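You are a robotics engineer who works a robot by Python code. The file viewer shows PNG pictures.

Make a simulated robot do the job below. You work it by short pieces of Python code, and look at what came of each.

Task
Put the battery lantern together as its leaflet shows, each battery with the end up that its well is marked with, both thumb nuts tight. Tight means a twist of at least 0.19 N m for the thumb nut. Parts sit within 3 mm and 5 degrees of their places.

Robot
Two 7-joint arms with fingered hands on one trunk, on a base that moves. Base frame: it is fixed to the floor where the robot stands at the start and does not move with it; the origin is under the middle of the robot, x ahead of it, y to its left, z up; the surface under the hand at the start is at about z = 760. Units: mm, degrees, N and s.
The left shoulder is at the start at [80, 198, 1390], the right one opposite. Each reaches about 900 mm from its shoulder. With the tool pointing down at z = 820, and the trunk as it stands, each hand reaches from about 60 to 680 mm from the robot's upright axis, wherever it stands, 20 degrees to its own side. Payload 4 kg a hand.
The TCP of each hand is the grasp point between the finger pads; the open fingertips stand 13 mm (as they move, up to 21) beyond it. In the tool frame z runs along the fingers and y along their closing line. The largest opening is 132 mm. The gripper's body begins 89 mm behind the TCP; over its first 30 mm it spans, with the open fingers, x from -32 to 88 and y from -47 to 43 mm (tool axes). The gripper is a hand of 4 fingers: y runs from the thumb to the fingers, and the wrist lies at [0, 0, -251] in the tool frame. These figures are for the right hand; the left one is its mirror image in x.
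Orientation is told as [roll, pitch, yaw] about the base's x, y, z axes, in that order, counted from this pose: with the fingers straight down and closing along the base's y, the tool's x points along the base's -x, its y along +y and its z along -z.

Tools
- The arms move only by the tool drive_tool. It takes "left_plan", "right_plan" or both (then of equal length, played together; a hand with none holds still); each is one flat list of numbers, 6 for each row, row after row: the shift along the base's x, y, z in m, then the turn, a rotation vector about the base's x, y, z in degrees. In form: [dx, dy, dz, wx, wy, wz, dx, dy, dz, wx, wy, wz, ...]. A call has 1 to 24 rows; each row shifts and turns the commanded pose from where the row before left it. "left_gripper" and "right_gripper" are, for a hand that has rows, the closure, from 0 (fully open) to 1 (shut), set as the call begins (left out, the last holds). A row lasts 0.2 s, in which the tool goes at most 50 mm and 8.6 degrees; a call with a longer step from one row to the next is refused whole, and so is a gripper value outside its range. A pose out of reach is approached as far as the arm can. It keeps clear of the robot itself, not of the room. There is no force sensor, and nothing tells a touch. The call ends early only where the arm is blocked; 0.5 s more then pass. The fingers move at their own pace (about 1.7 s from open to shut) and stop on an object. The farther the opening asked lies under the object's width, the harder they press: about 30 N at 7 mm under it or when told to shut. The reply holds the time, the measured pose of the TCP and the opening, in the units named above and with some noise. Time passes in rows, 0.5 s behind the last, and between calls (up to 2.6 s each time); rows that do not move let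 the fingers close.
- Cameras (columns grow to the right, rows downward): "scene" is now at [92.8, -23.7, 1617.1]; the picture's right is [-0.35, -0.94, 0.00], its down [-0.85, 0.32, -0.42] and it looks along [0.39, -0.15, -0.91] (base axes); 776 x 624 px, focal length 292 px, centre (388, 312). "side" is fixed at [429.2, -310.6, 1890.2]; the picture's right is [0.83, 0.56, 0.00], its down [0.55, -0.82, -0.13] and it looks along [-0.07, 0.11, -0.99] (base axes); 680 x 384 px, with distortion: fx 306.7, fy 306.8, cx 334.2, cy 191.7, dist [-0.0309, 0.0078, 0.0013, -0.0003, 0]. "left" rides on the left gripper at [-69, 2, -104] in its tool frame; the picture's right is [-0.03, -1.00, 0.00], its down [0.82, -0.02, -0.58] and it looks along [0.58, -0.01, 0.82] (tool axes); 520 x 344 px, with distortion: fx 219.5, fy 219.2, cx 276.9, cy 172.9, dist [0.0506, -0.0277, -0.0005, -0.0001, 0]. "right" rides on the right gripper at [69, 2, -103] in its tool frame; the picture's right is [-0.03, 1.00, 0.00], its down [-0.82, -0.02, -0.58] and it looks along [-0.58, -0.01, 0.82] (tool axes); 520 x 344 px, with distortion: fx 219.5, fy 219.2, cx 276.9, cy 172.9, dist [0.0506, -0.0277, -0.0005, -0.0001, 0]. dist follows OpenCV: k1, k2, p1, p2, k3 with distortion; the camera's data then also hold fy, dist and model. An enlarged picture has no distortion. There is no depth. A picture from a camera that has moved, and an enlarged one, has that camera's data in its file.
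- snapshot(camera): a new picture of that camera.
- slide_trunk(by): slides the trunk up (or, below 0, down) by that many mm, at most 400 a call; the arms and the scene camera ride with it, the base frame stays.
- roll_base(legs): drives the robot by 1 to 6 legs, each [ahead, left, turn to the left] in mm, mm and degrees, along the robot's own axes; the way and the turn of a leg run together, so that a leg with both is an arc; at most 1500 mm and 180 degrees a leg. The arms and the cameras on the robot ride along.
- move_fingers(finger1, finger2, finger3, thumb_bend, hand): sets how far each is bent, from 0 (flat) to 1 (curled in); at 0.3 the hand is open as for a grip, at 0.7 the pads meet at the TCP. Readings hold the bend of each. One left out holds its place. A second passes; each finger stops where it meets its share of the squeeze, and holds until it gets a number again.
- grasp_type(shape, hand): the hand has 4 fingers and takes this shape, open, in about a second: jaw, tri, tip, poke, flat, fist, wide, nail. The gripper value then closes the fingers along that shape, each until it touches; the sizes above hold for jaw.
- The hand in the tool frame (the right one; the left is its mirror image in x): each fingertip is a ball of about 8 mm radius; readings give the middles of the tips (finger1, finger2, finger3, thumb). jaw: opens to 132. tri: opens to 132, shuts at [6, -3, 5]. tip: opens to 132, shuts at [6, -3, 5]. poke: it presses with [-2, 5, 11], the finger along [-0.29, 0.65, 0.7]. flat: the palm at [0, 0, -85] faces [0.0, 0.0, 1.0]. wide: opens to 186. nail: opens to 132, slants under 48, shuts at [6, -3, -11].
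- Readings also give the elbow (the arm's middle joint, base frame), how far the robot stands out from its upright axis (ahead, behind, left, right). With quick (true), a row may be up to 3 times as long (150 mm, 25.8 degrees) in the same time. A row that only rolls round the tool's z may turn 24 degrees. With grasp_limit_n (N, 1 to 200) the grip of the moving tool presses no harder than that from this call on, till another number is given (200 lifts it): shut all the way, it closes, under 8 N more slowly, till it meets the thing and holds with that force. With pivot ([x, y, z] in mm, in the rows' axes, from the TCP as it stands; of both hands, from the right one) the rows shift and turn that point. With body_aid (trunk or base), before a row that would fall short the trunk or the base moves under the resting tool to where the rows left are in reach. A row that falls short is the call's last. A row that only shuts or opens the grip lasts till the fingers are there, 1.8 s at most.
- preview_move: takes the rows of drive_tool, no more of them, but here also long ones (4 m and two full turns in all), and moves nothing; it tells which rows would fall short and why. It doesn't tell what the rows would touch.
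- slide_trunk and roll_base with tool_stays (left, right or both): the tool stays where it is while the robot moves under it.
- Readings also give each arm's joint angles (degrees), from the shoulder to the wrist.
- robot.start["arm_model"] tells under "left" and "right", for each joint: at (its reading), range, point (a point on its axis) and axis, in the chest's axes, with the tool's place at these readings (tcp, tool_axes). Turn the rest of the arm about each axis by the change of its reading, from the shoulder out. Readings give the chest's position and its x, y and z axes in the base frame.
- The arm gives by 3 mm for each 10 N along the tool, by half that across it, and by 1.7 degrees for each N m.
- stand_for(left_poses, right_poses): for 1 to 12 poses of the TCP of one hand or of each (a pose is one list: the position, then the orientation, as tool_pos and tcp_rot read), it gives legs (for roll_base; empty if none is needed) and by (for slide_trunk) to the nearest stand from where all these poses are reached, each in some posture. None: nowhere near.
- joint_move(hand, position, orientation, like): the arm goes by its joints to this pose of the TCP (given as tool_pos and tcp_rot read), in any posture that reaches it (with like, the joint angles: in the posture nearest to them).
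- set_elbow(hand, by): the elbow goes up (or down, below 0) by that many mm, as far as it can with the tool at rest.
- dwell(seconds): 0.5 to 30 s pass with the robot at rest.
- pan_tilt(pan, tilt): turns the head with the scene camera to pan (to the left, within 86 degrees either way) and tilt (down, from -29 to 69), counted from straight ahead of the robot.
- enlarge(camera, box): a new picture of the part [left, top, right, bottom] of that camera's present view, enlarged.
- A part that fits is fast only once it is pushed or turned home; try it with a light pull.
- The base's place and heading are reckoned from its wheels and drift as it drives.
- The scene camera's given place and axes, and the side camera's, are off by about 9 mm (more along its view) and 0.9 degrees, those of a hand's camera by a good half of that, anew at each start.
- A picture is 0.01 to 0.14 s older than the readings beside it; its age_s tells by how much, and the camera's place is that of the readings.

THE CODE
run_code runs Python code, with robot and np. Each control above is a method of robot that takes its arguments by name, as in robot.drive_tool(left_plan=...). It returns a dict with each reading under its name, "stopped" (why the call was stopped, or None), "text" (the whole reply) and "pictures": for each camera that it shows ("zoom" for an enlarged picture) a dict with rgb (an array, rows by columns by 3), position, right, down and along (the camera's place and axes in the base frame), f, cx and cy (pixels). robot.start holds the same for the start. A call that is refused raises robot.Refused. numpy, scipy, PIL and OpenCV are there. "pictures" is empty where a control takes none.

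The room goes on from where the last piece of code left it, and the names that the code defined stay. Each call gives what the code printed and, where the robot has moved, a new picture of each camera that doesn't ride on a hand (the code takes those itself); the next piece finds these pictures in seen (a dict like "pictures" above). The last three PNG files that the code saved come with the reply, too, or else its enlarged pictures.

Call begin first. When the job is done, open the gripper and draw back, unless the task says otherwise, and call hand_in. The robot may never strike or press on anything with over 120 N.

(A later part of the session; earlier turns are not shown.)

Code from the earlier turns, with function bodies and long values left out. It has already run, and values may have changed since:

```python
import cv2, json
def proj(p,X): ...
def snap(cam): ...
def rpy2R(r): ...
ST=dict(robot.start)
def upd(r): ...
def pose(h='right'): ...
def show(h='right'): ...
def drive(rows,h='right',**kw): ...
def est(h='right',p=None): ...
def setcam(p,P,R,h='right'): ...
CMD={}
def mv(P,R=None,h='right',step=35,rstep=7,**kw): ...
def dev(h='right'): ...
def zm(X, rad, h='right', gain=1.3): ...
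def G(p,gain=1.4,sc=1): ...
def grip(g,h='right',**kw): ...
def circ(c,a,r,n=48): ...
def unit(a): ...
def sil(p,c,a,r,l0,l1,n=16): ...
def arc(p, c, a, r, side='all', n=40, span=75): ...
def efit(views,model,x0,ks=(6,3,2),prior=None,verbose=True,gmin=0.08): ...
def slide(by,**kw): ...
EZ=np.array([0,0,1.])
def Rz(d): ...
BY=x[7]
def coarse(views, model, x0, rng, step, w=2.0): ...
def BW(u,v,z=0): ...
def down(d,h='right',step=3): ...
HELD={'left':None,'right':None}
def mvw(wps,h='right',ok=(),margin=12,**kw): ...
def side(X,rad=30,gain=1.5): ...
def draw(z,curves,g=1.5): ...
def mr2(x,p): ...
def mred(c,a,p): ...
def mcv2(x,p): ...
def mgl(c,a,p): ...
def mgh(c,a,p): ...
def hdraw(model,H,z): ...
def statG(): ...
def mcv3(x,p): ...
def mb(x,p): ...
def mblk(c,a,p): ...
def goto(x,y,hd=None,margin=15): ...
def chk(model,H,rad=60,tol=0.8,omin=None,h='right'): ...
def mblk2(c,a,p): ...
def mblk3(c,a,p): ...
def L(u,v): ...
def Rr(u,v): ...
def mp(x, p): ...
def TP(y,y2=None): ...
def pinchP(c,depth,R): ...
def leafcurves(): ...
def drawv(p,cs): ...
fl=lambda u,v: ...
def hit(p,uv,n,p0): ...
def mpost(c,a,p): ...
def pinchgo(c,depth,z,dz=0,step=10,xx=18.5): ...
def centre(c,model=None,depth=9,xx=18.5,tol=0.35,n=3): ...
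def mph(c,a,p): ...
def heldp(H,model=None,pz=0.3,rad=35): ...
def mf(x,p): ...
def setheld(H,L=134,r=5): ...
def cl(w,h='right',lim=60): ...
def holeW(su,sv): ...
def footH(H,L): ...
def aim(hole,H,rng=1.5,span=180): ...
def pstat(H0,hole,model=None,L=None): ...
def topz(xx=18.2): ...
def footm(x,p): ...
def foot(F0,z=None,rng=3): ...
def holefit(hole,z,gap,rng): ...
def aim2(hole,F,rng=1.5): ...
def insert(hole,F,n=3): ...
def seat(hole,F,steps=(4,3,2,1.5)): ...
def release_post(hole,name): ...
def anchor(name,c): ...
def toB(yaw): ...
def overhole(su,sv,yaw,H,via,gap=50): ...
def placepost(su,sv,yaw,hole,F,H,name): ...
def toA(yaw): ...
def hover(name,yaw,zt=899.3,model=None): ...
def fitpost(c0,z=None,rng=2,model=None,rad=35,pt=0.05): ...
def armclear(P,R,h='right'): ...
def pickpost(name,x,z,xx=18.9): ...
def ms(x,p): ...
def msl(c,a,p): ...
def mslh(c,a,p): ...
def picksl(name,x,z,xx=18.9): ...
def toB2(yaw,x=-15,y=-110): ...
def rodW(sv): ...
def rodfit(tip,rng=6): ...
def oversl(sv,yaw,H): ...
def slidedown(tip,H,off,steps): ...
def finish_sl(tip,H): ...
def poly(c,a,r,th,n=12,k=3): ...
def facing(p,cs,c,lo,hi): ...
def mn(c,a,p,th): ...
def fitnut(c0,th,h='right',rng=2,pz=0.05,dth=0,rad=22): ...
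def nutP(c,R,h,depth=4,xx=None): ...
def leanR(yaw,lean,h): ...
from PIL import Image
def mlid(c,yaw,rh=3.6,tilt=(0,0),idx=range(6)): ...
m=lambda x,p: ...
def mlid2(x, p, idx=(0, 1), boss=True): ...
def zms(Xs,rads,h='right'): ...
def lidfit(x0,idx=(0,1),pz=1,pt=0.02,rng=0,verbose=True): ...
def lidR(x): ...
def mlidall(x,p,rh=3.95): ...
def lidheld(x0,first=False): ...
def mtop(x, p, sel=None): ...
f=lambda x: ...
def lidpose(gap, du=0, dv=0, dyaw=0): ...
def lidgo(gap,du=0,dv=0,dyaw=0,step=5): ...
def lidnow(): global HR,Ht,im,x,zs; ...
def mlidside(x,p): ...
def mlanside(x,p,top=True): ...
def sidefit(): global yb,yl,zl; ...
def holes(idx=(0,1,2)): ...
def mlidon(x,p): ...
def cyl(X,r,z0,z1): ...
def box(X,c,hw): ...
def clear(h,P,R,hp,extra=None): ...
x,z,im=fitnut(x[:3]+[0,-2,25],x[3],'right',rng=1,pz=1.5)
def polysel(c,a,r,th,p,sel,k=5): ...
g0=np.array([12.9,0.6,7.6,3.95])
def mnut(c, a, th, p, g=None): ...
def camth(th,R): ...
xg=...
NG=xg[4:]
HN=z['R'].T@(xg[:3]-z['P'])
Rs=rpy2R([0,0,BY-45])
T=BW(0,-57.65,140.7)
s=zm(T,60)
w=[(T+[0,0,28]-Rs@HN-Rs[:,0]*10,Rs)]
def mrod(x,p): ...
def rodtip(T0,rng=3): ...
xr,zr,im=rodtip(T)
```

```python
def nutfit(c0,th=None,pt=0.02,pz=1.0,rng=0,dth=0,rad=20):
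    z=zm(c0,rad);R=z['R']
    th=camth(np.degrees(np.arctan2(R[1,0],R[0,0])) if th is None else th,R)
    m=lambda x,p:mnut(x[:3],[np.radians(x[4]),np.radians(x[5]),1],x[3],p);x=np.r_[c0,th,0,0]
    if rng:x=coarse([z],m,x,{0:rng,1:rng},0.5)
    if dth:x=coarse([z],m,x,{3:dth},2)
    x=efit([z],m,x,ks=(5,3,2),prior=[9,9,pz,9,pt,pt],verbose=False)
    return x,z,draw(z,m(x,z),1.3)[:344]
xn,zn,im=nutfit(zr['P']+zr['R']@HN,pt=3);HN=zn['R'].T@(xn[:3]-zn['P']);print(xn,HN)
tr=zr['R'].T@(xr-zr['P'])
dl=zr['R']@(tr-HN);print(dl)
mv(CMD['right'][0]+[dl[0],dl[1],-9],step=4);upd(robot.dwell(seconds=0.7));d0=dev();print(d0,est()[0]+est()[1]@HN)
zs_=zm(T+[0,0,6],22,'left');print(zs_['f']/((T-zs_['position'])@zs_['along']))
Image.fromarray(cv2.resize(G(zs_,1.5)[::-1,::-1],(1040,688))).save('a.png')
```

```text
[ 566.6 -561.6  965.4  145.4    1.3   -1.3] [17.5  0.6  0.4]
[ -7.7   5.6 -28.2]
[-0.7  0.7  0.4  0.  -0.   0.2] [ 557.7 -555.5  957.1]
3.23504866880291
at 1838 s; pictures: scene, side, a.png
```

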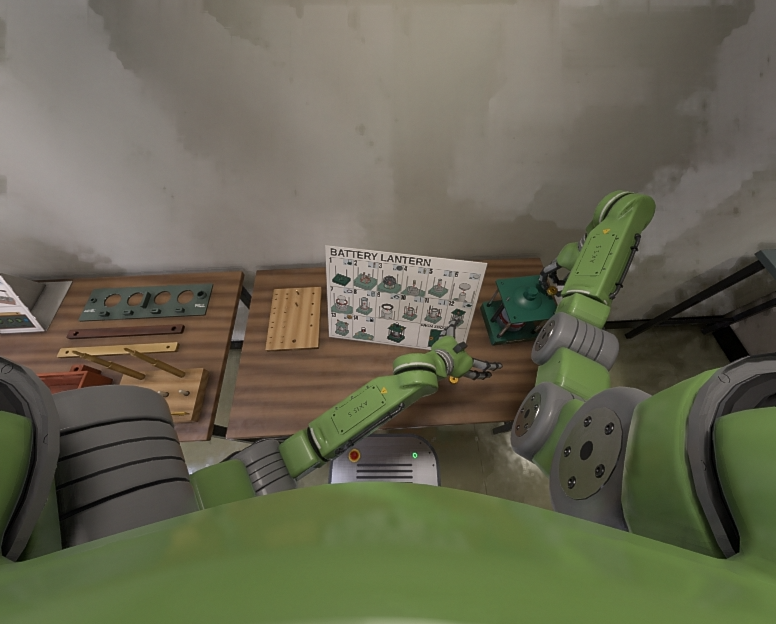

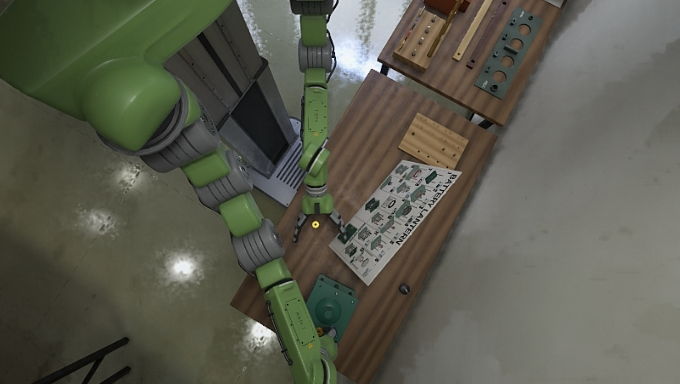

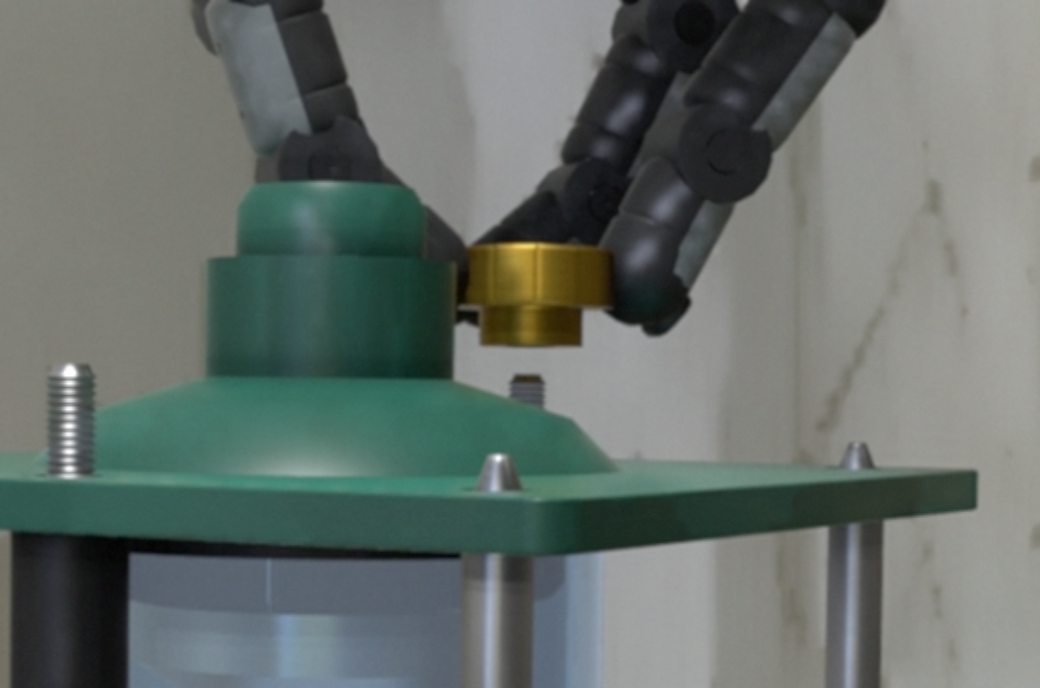

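```python
def sv_(X=None,rad=22):
    X=T+[0,0,6] if X is None else X
    return G(zm(X,rad,'left'),1.5)[::-1,::-1][:344]
mv(CMD['right'][0]+[1.1,-0.4,-3.5],step=2);upd(robot.dwell(seconds=0.5));o=[]
for i in range(4):
    P,R=est();print(dev()-d0,P+R@HN);o.append(sv_()[60:290,130:390])
    if i<3:down(1.5,step=1)
xn,zn,im=nutfit(P+R@HN,pt=3);print(xn,zn['R'].T@(xn[:3]-zn['P']))
Image.fromarray(np.hstack(o)).save('a.png');Image.fromarray(im).save('b.png')
```

```text
[ 1.2  0.1 -0.3 -0.   0.1 -0.1] [ 560.  -555.8  953.3]
[ 0.9 -0.4  0.   0.   0.  -0.1] [ 559.7 -556.3  952.1]
[ 1.  -0.7 -0.5 -0.   0.   0. ] [ 559.8 -556.6  950. ]
[ 1.7 -0.3  0.1  0.   0.   0.1] [ 560.5 -556.2  949.2]
[ 560.4 -556.2  949.3  144.7    2.    -1.2] [17.6  0.6  0.3]
at 1843 s; pictures: scene, side, a.png, b.png
```

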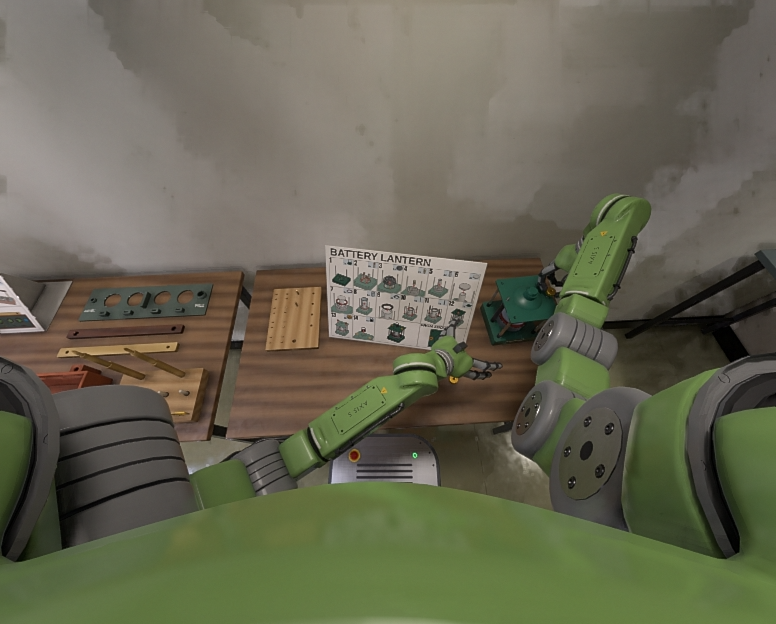

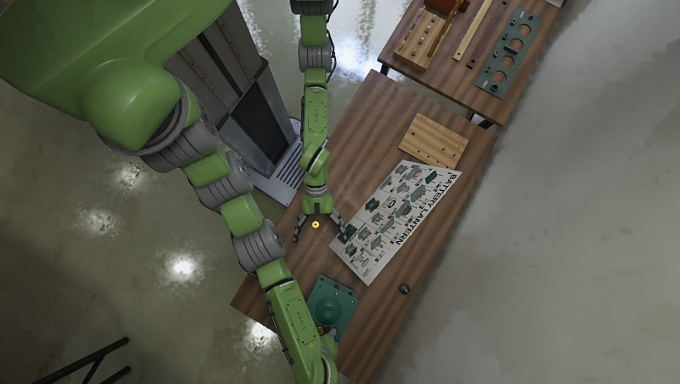

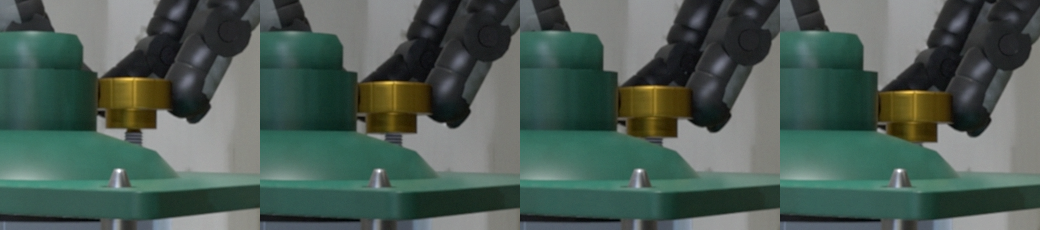

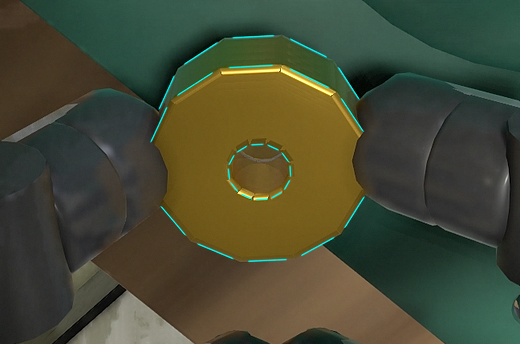

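```python
def nuttop():
    # nut top height from the left camera's picture, for comparison between steps
    z=zm(T+[0,0,6],22,'left');return z
o=[]
mv(CMD['right'][0]+[-0.8,0.2,0])
for i in range(4):
    down(1.2,step=1);P,R=est();dv=dev()-d0;print(dv,P+R@HN);o.append(sv_()[60:290,130:390])
    if dv[2]>1.5:break
xn,zn,im=nutfit(P+R@HN,pt=3);print(xn,zn['R'].T@(xn[:3]-zn['P']))
Image.fromarray(np.hstack(o)).save('a.png');Image.fromarray(im).save('b.png')
```

```text
[-0.3 -1.  -0.3 -0.   0.  -0.1] [ 557.7 -556.8  947.6]
[ 1.   1.6 -0.4  0.   0.1  0. ] [ 559.  -554.2  946.3]
[ 1.4 -0.2  0.6 -0.   0.   0. ] [ 559.4 -556.   946.1]
[ 0.7 -0.7 -0.9 -0.1  0.   0. ] [ 558.7 -556.4  943.4]
[ 558.3 -556.7  943.5  144.4    1.3   -2.2] [17.7  0.1  0.3]
at 1848 s; pictures: scene, side, a.png, b.png
```

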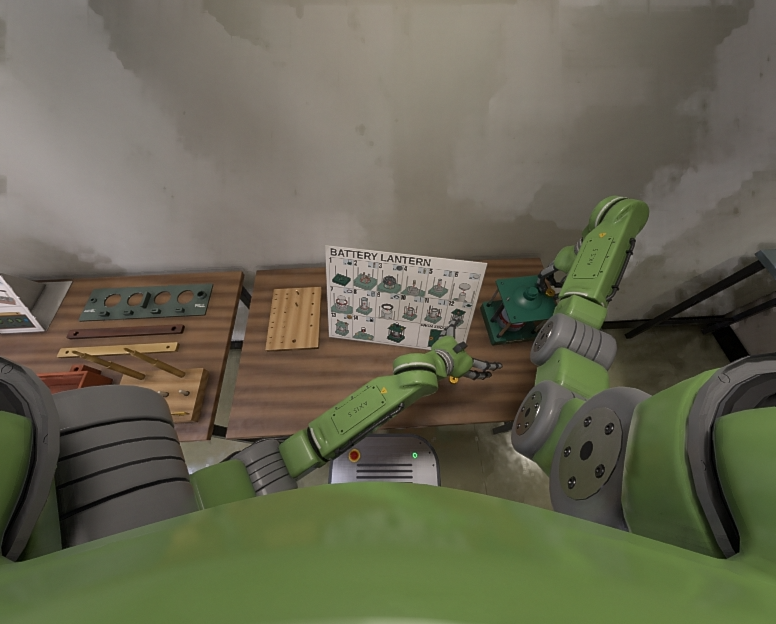

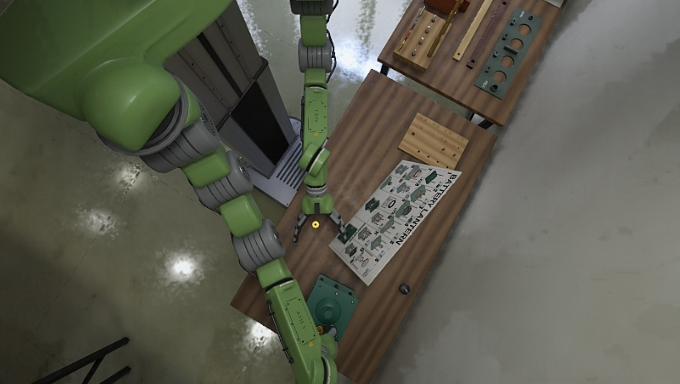

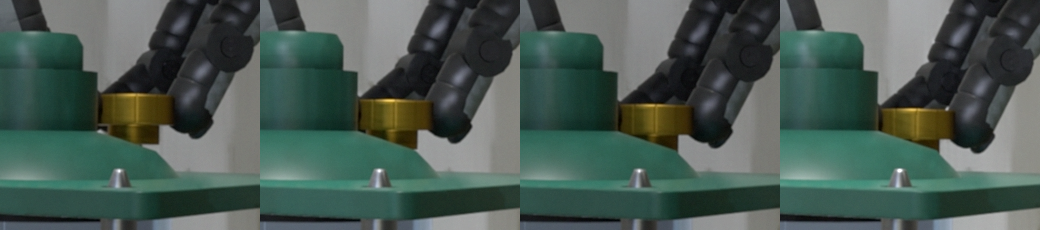

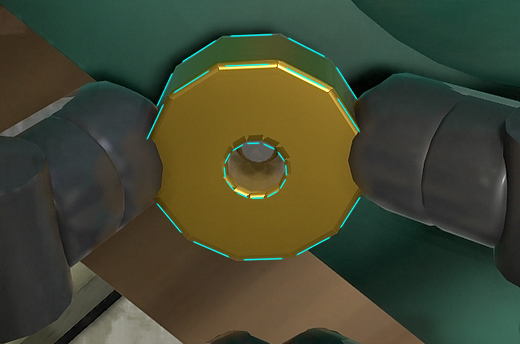

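```python
BOXL=None
def setbox(X,rad=22):
    global BOXL,SCL
    s=snap('left');P,R=est('left',s);s=setcam(s,P,R,'left');u,v=proj(s,X);hh=344/12;hw=hh*520/344
    BOXL=[u-hw,v-hh,u+hw,v+hh];SCL=s['f']*6/((np.array(X)-s['position'])@s['along'])
def lz():
    z=robot.enlarge(camera='left',box=BOXL)['pictures']['zoom'];return z['rgb'][::-1,::-1].astype(float)
def nuth(a=None,cols=(245,275)):
    a=lz() if a is None else a
    yv=((a[...,0]-a[...,2])/(a.sum(-1)+30))[:,cols[0]:cols[1]].mean(1)
    i=np.where(yv>0.3)[0];i0=i[0];hi=yv[i0+4:i0+12].mean();lo=yv[i0-10:i0-4].mean();th=(hi+lo)/2
    j=i0-6
    while yv[j+1]<th:j+=1
    return j+(th-yv[j])/(yv[j+1]-yv[j])
setbox(T+[0,0,6]);h0=nuth();print(h0,SCL)
o=[]
for i in range(5):
    down(1.0,step=1);P,R=est();dv=dev()-d0;a=lz();print(dv,P+R@HN,round((nuth(a)-h0)/SCL,2));o.append(a[60:290,130:390])
    if dv[2]>2:break
xn,zn,im=nutfit(P+R@HN,pt=3);print(xn,zn['R'].T@(xn[:3]-zn['P']))
Image.fromarray(np.hstack(o).astype(np.uint8)).save('a.png');Image.fromarray(im).save('b.png')
```

```text
166.27024192136653 3.2314331994501915
[ 0.6 -0.7 -0.4 -0.   0.1  0. ] [ 558.6 -556.4  942.9] -0.04
[ 0.3 -0.8  0.5 -0.   0.   0. ] [ 558.3 -556.5  942.8] 0.05
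[ 1.3 -0.4  1.4  0.1  0.1  0.1] [ 559.2 -556.2  942.8] 0.09
[ 0.6 -1.   2.2  0.1  0.1 -0. ] [ 558.5 -556.7  942.6] 0.38
[ 558.7 -556.6  944.   144.4    0.1   -0.2] [17.4  0.7 -1. ]
at 1852 s; pictures: scene, side, a.png, b.png
```

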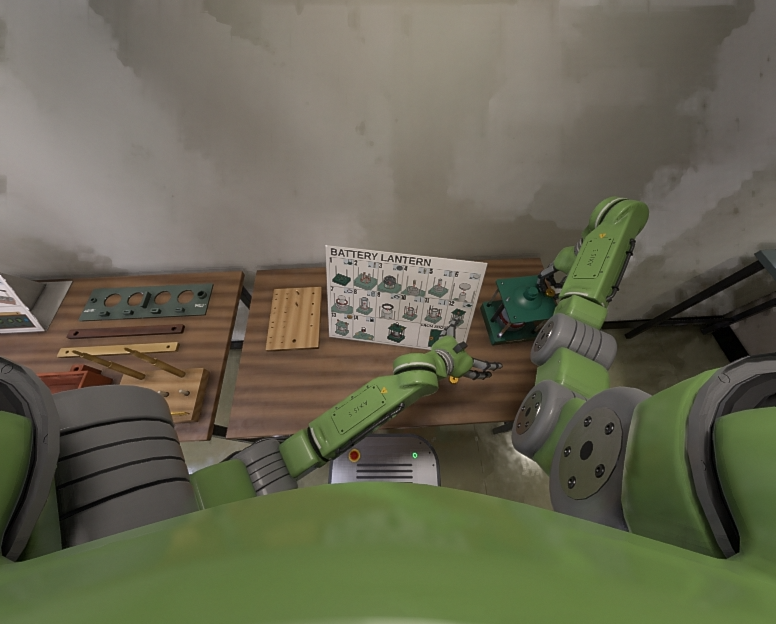

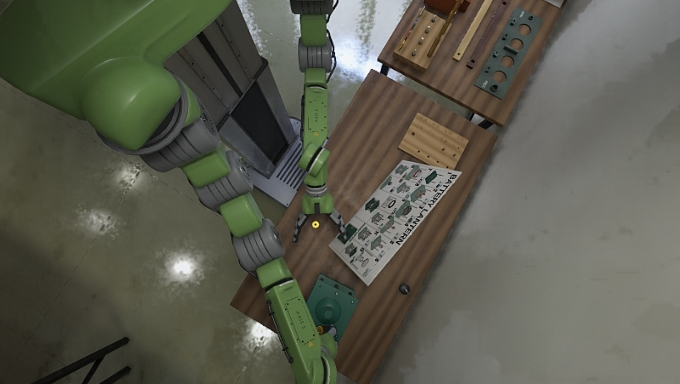

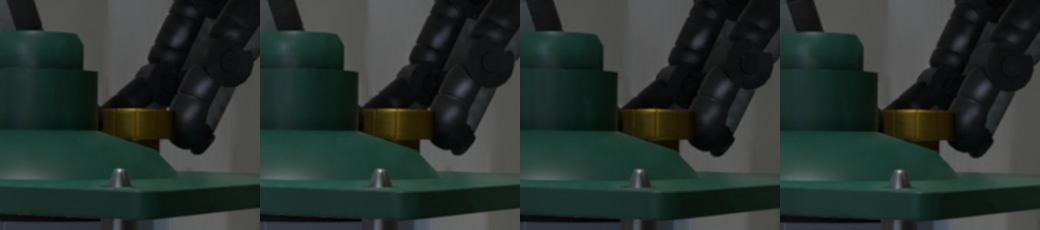

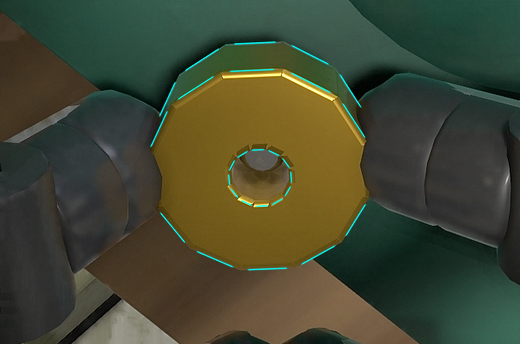

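```python
def turn(deg,dz=0,rs=7.5,H=None,check=True):
    P,R=CMD['right'];H=HN if H is None else H;c=P+R@H;n=int(np.ceil(abs(deg)/rs));rows=[];p0=P
    for i in range(1,n+1):
        Ri=Rz(deg*i/n)@R;Pi=c-Ri@H+[0,0,dz*i/n];rows.append(list((Pi-p0)/1000)+[0,0,deg/n]);p0=Pi
    r=drive(rows);CMD['right']=(Pi,Ri)
    if r['stopped']:
        CMD['right']=pose('right');raise RuntimeError(r['text'][:300])
    return r
def yawof(R): return np.degrees(np.arctan2(-R[1,0],-R[0,0]))
def nstat(tag=''):
    P,R=est();xn,zn,im=nutfit(P+R@HN,pt=0.02,dth=14,rng=1);hn=zn['R'].T@(xn[:3]-zn['P']);a=lz()
    try:hh=round((nuth(a)-h0)/SCL,2)
    except Exception:hh=None
    print(tag,'yaw',round(yawof(R),1),'dev',np.round(dev(),2),'nut',xn[:3],'inhand',hn,'flat',round((xn[3]-yawof(zn['R'])-180+15)%30-15,1),'sunk',hh,'open',ST['right_opening'])
    return xn,hn,im,a.astype(np.uint8)[:344]
HN=np.array([17.45,0.65,-0.5]);mv(CMD['right'][0]+[0,0,0.8])
o=[]
for i in range(3):
    turn(-30,-0.1);upd(robot.dwell(seconds=0.5));xn,hn,im,a=nstat();o.append(np.vstack([im,a]))
Image.fromarray(np.hstack(o)).save('a.png')
```

```text
yaw -65.8 dev [-0.3  0.1  1.7  0.3 -0.   0.1] nut [ 558.3 -556.5  943.6] inhand [17.2  0.5 -0.8] flat 2.4 sunk 0.51 open 13.3
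 yaw -96.1 dev [-0.4 -0.5  2.2  0.2  0.1 -0.1] nut [ 558.2 -557.   944.1] inhand [17.3  0.5 -1. ] flat 3.2 sunk 1.25 open 13.3
 yaw -125.8 dev [-0.5 -0.2  2.9  0.  -0.1  0.1] nut [ 558.4 -556.9  944.6] inhand [17.2  1.  -1. ] flat 2.2 sunk None open 13.4
at 1857 s; pictures: scene, side, a.png
```

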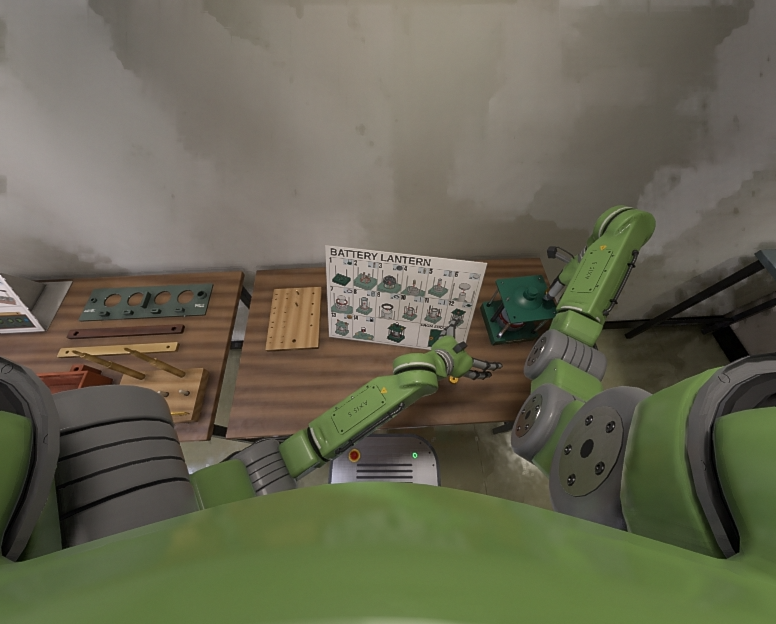

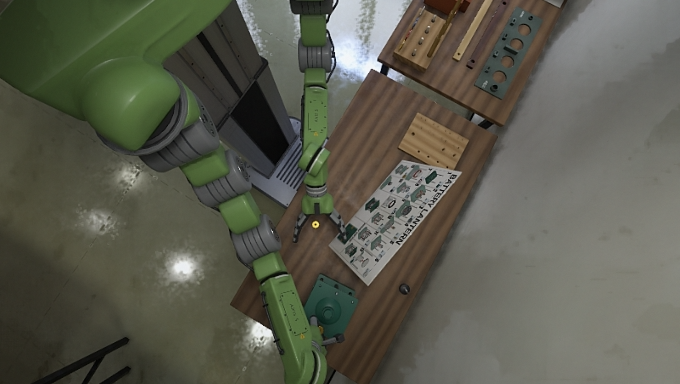

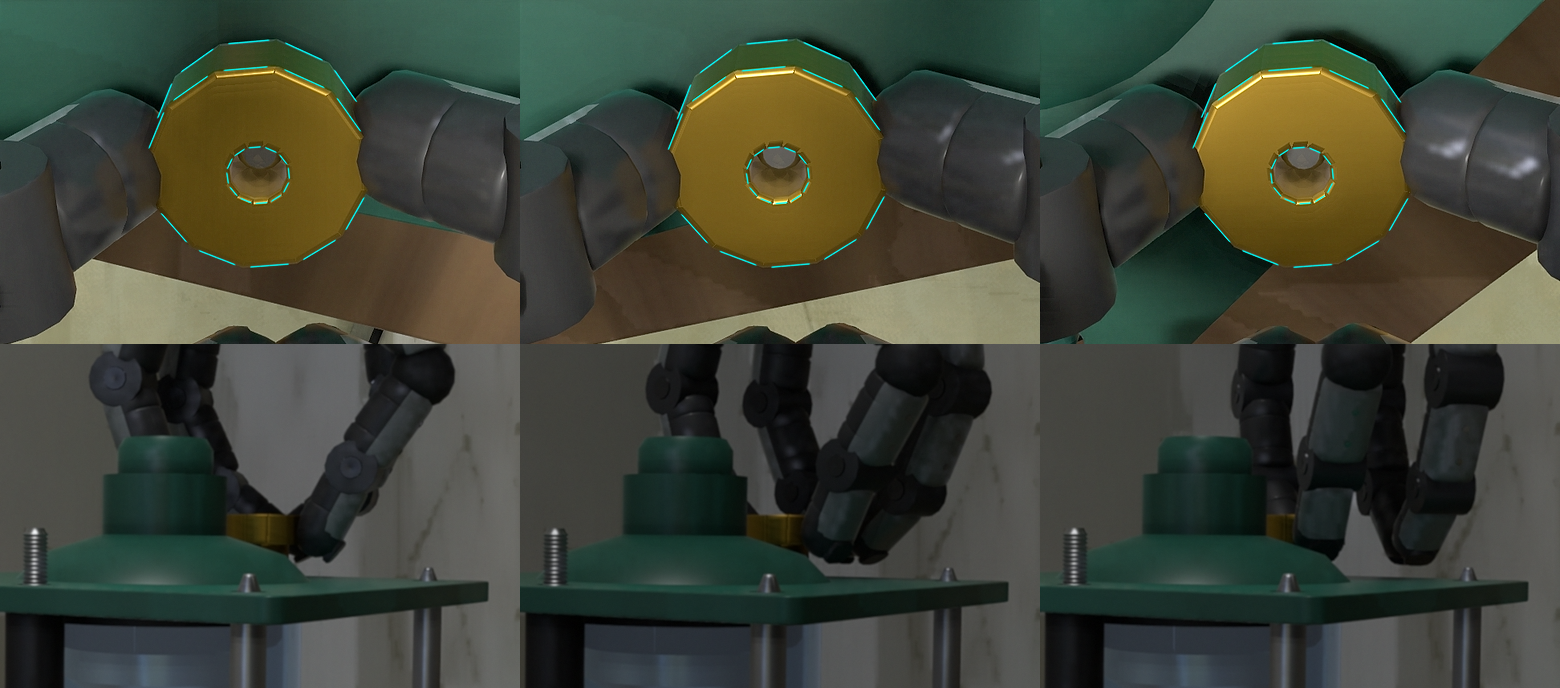

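```python
HN=np.array([17.4,0.6,0.5])
def release():
    dz=dev()[2]
    mv(CMD['right'][0]+[0,0,np.clip(dz-0.3,0,4)]);grip(0.73);upd(robot.dwell(seconds=0.5))
release();turn(90,rs=8);upd(robot.dwell(seconds=0.5));xn,hn,im,a=nstat('open')
Image.fromarray(np.hstack([im,a])).save('a.png')
```

```text
open yaw -36.1 dev [-0.7  1.2  0.6  0.3  0.2 -0.2] nut [ 557.8 -555.7  944.2] inhand [17.2 -0.1 -0.1] flat 2.2 sunk 1.21 open 35.8
at 1863 s; pictures: scene, side, a.png
```

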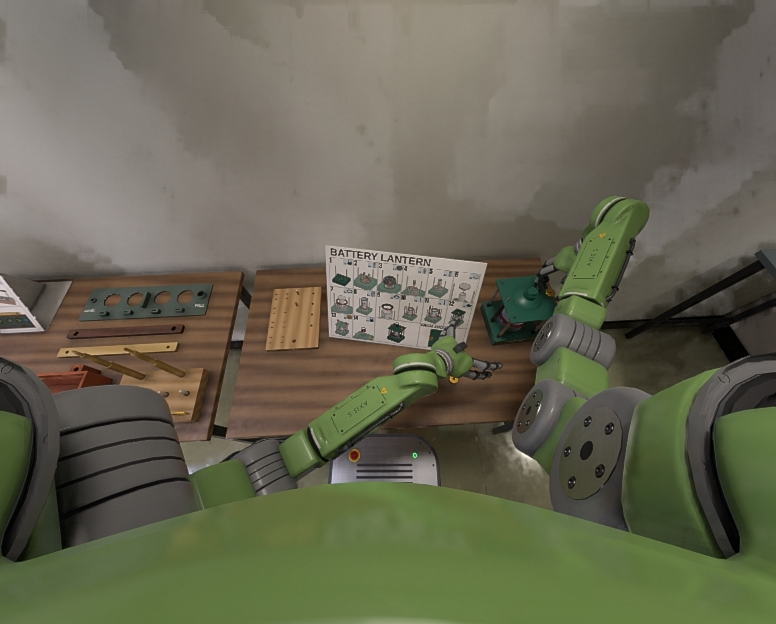

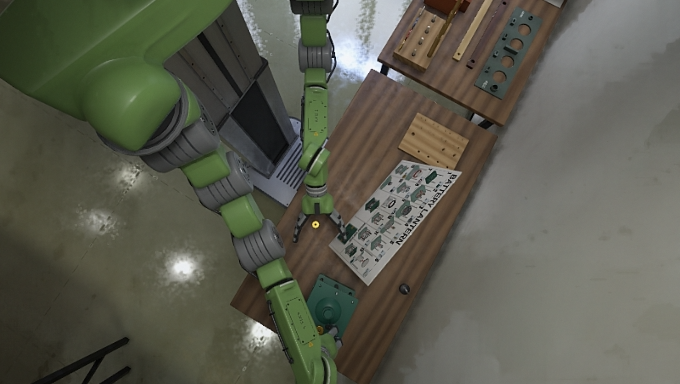

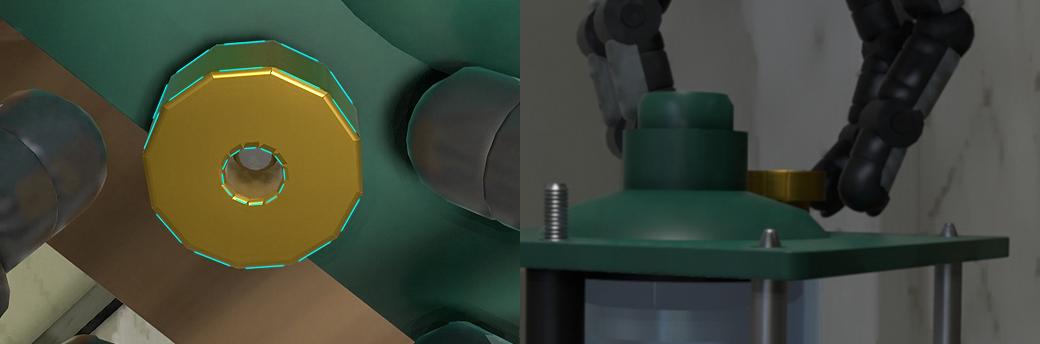

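```python
def flatof(xn,R): return (xn[3]-yawof(R)-180+15)%30-15
def align(yaw0,depth=0.5):
    # centre the open pinch on the nut, square to the flats nearest yaw0
    for it in range(2):
        P,R=est();xn,zn,im=nutfit(P+R@HN,pt=0.02,dth=14,rng=1.5);R=zn['R'];hn=zn['R'].T@(xn[:3]-zn['P'])
        yw=yawof(R)+flatof(xn,R);yw=yaw0+((yw-yaw0+15)%30-15);dy=yw-yawof(R)
        e=R@(hn-HN)
        if it and np.abs(e).max()<0.6 and abs(dy)<1.5:break
        if abs(dy)>0.7:turn(dy)
        mv(CMD['right'][0]+e,step=3);upd(robot.dwell(seconds=0.5))
    return xn
def pinch(F=13):
    grip(1.0,grasp_limit_n=7);upd(robot.dwell(seconds=0.5));grip(1.0,grasp_limit_n=F);upd(robot.dwell(seconds=0.5))
def stroke(yaw0,parts=(30,30,30),F=13,dz=-0.15,press=1.0,lim=8):
    align(yaw0);pinch(F);o=[];tot=0
    if press:mv(CMD['right'][0]-[0,0,press])
    for p_ in parts:
        turn(-p_,dz*p_/30);tot+=p_;upd(robot.dwell(seconds=0.5));xn,hn,im,a=nstat(' %d'%tot);o.append(np.vstack([im,a]))
        fl=flatof(xn,est()[1]);dv=dev()
        if abs(fl)>lim or dv[5]>0.45 or ST['right_opening']<10:
            print('resists');return False,o
    release();turn(tot,rs=8);upd(robot.dwell(seconds=0.5));xn,hn,im,a=nstat('open');o.append(np.vstack([im,a]))
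    return True,o
for k in range(2):
    okk,o=stroke(BY-45)
    if not okk:break
Image.fromarray(np.hstack(o)).resize((390*len(o),516)).save('a.png')
```

```text
30 yaw -63.6 dev [0.1 1.1 0.4 0.2 0.1 0.2] nut [ 558.7 -555.8  943.3] inhand [17.7  0.4 -0.6] flat 1.2 sunk 0.49 open 13.4
 60 yaw -93.7 dev [-0.1  0.1  1.4  0.2 -0.2  0.1] nut [ 558.9 -556.7  943.9] inhand [17.5  0.6 -0.5] flat 1.9 sunk 1.31 open 13.3
 90 yaw -123.8 dev [-0.3  0.   1.2  0.2 -0.1 -0. ] nut [ 558.7 -556.6  944. ] inhand [17.6  0.4 -0.8] flat 1.6 sunk None open 13.3
open yaw -34.0 dev [-0.   1.   0.9  0.1  0.1 -0.2] nut [ 558.5 -556.3  943.3] inhand [17.6 -0.   0.4] flat 2.1 sunk 1.48 open 35.1
 30 yaw -61.8 dev [-0.1  0.1  0.3  0.3  0.  -0. ] nut [ 558.9 -556.5  942.7] inhand [17.8  1.4 -0.5] flat 0.3 sunk 0.78 open 12.2
 60 yaw -91.5 dev [-1.1 -0.   1.7  0.1  0.2  0.2] nut [ 558.1 -557.   943.8] inhand [17.7  1.3 -0.4] flat 0.0 sunk 1.59 open 12.2
 90 yaw -121.7 dev [-0.7  1.2  1.5  0.   0.   0.1] nut [ 558.6 -556.3  943.4] inhand [17.7  1.3 -0.5] flat 1.1 sunk None open 12.2
open yaw -32.0 dev [-0.9  1.   1.4  0.1  0.1 -0.2] nut [ 558.4 -556.4  943.2] inhand [16.7  0.9  0.8] flat 1.0 sunk 1.68 open 36.1
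at 1894 s; pictures: scene, side, a.png
```

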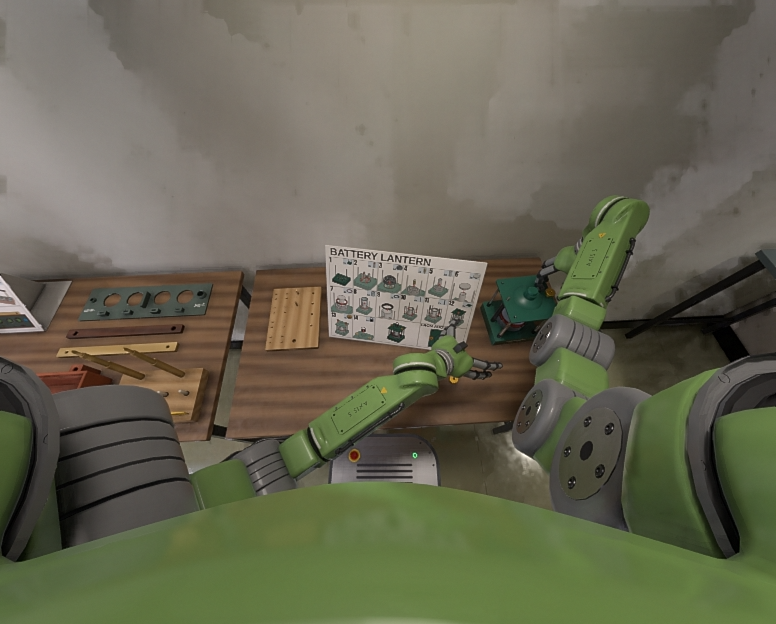

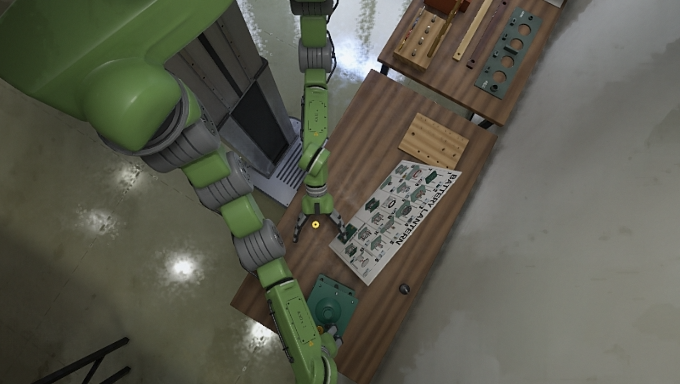

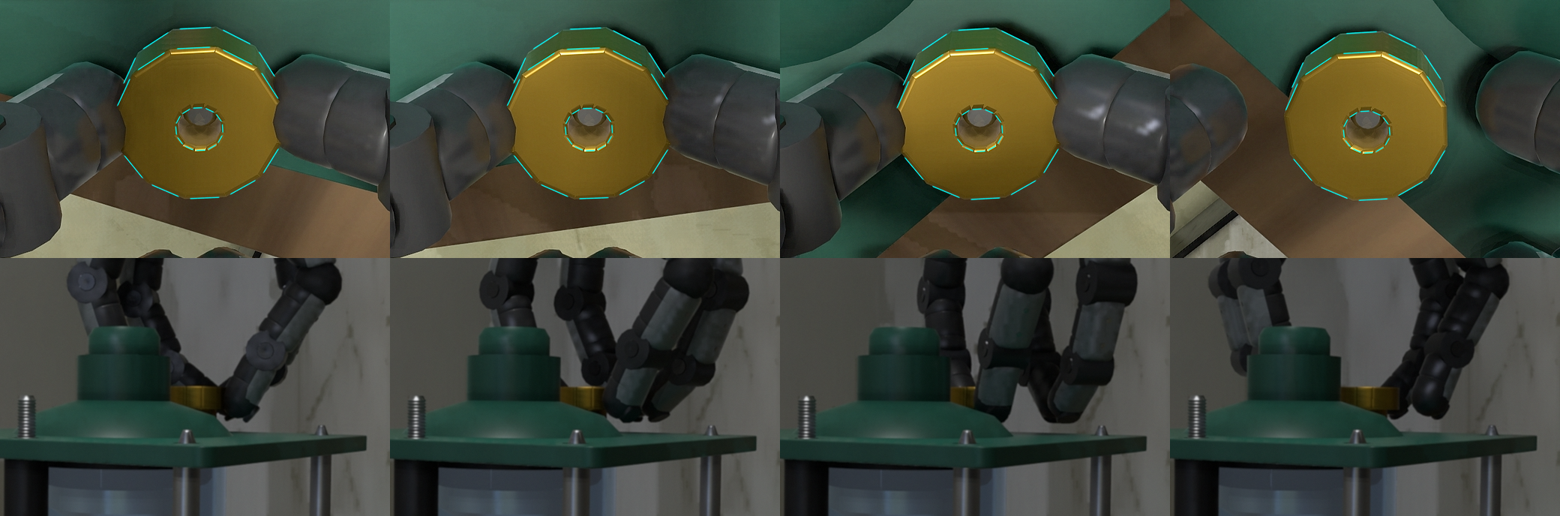

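```python
A0=lz().astype(np.float32)
def lanshift(a=None,regs=((180,245,10,60),(225,300,215,290),(220,300,400,500))):
    a=(lz() if a is None else a).astype(np.float32);o=[]
    for r0,r1,c0,c1 in regs:
        t=A0[r0:r1,c0:c1];m=cv2.matchTemplate(a[:344],t,cv2.TM_CCOEFF_NORMED);j,i=np.unravel_index(m.argmax(),m.shape)
        dx=0
        if 0<i<m.shape[1]-1:dx=0.5*(m[j,i-1]-m[j,i+1])/(m[j,i-1]-2*m[j,i]+m[j,i+1])
        o.append((i+dx-c0)/SCL)
    return np.round(o,2)
def nstat(tag=''):
    P,R=est();xn,zn,im=nutfit(P+R@HN,pt=0.02,dth=14,rng=1);hn=zn['R'].T@(xn[:3]-zn['P']);a=lz()
    try:hh=round((nuth(a)-h0)/SCL,2)
    except Exception:hh=None
    print(tag,'yaw',round(yawof(R),1),'dev',np.round(dev(),2),'z',round(xn[2],1),'inhand',hn,'flat',round(flatof(xn,zn['R']),1),'sunk',hh if tag=='open' else '','open',ST['right_opening'],'lan',lanshift(a))
    return xn,hn,im,a.astype(np.uint8)[:344]
for k in range(6):
    okk,o=stroke(BY-45,parts=(45,45),dz=-0.08)
    if not okk:break
Image.fromarray(np.hstack(o)).save('a.png')
```

```text
45 yaw -75.3 dev [-0.   0.8  1.5  0.2 -0.1  0.3] z 942.7 inhand [17.9  0.3  0. ] flat 0.8 sunk  open 14.3 lan [0.1 0.1 0. ]
 90 yaw -120.6 dev [-0.  -0.   0.8  0.1  0.  -0.1] z 942.0 inhand [17.8  0.3 -0.1] flat 1.6 sunk  open 14.3 lan [-0.  -0.1 -0.1]
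open yaw -30.7 dev [-0.5 -0.1  1.2  0.1  0.1 -0.2] z 943.0 inhand [18.5  1.1 -0.2] flat 1.3 sunk 1.94 open 36.2 lan [0.1 0.  0. ]
 45 yaw -74.1 dev [-0.7  1.3  2.5  0.1 -0.   0.1] z 943.3 inhand [16.8  0.4  0.4] flat 1.0 sunk  open 14.5 lan [0.1 0.1 0.1]
 90 yaw -119.1 dev [0.3 0.2 1.6 0.1 0.1 0.1] z 942.6 inhand [17.   0.6  0.1] flat 1.3 sunk  open 14.5 lan [0.1 0.1 0.1]
open yaw -29.5 dev [-0.6  0.3  2.3  0.1  0.3 -0.3] z 943.0 inhand [17.3  0.2  1.7] flat 1.9 sunk 2.13 open 36.9 lan [ 0. -0. -0.]
 45 yaw -72.2 dev [-0.1  0.9  1.6  0.3 -0.1  0.2] z 942.6 inhand [17.3  0.9 -0.9] flat 0.7 sunk  open 12.7 lan [-0.1 -0.2 -0.2]
 90 yaw -117.4 dev [-0.8 -0.1  2.6  0.1  0.1  0. ] z 943.3 inhand [17.6  0.8 -0.7] flat 0.4 sunk  open 12.8 lan [0.1 0.1 0.1]
open yaw -27.6 dev [ 0.2  0.7  1.9 -0.2  0.1 -0.2] z 942.6 inhand [18.   1.   1.5] flat 0.4 sunk 2.12 open 37.4 lan [-0.  -0.1 -0. ]
 45 yaw -72.1 dev [ 0.2  0.8  3.2  0.3 -0.   0.3] z 943.2 inhand [17.   0.  -0.7] flat 1.3 sunk  open 14.7 lan [-0.  -0.1 -0.1]
 90 yaw -117.6 dev [ 0.7 -0.7  2.6  0.1  0.2 -0.2] z 942.5 inhand [16.8  0.3 -0.8] flat 4.3 sunk  open 14.6 lan [0.1 0.1 0.1]
open yaw -27.4 dev [ 0.2  1.   1.9  0.1  0.1 -0. ] z 942.3 inhand [17.   0.3  1.1] flat 1.7 sunk 2.57 open 34.3 lan [0. 0. 0.]
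 45 yaw -71.0 dev [ 0.1  1.5  4.   0.2  0.2 -0.2] z 943.2 inhand [17.3  0.7  0. ] flat 1.8 sunk  open 14.6 lan [0.4 0.3 0.2]
 90 yaw -115.7 dev [0.6 0.6 2.5 0.1 0.2 0.1] z 941.5 inhand [17.   0.5  0.1] flat 4.4 sunk  open 14.6 lan [-0.1 -0.1 -0.1]
open yaw -25.6 dev [-0.9  0.4  2.9  0.   0.2  0.1] z 942.5 inhand [17.2  1.1  1.8] flat 1.8 sunk 2.77 open 35.8 lan [-0.5 -0.6 -0.4]
 45 yaw -69.1 dev [-0.4  0.5  2.8  0.1 -0.1 -0.1] z 941.6 inhand [17.2  0.3 -0.7] flat 1.3 sunk  open 14.6 lan [-0.5 -0.6 -0.4]
 90 yaw -113.9 dev [0.2 0.3 3.3 0.  0.2 0.1] z 941.7 inhand [16.7  0.3 -0.5] flat 5.0 sunk  open 14.6 lan [-0.6 -0.6 -0.5]
open yaw -24.4 dev [ 0.2  0.6  3.4  0.3  0.1 -0.3] z 942.1 inhand [18.3  0.3  2.3] flat 2.3 sunk 2.72 open 35.2 lan [-0.5 -0.6 -0.4]
at 1986 s; pictures: scene, side, a.png
```

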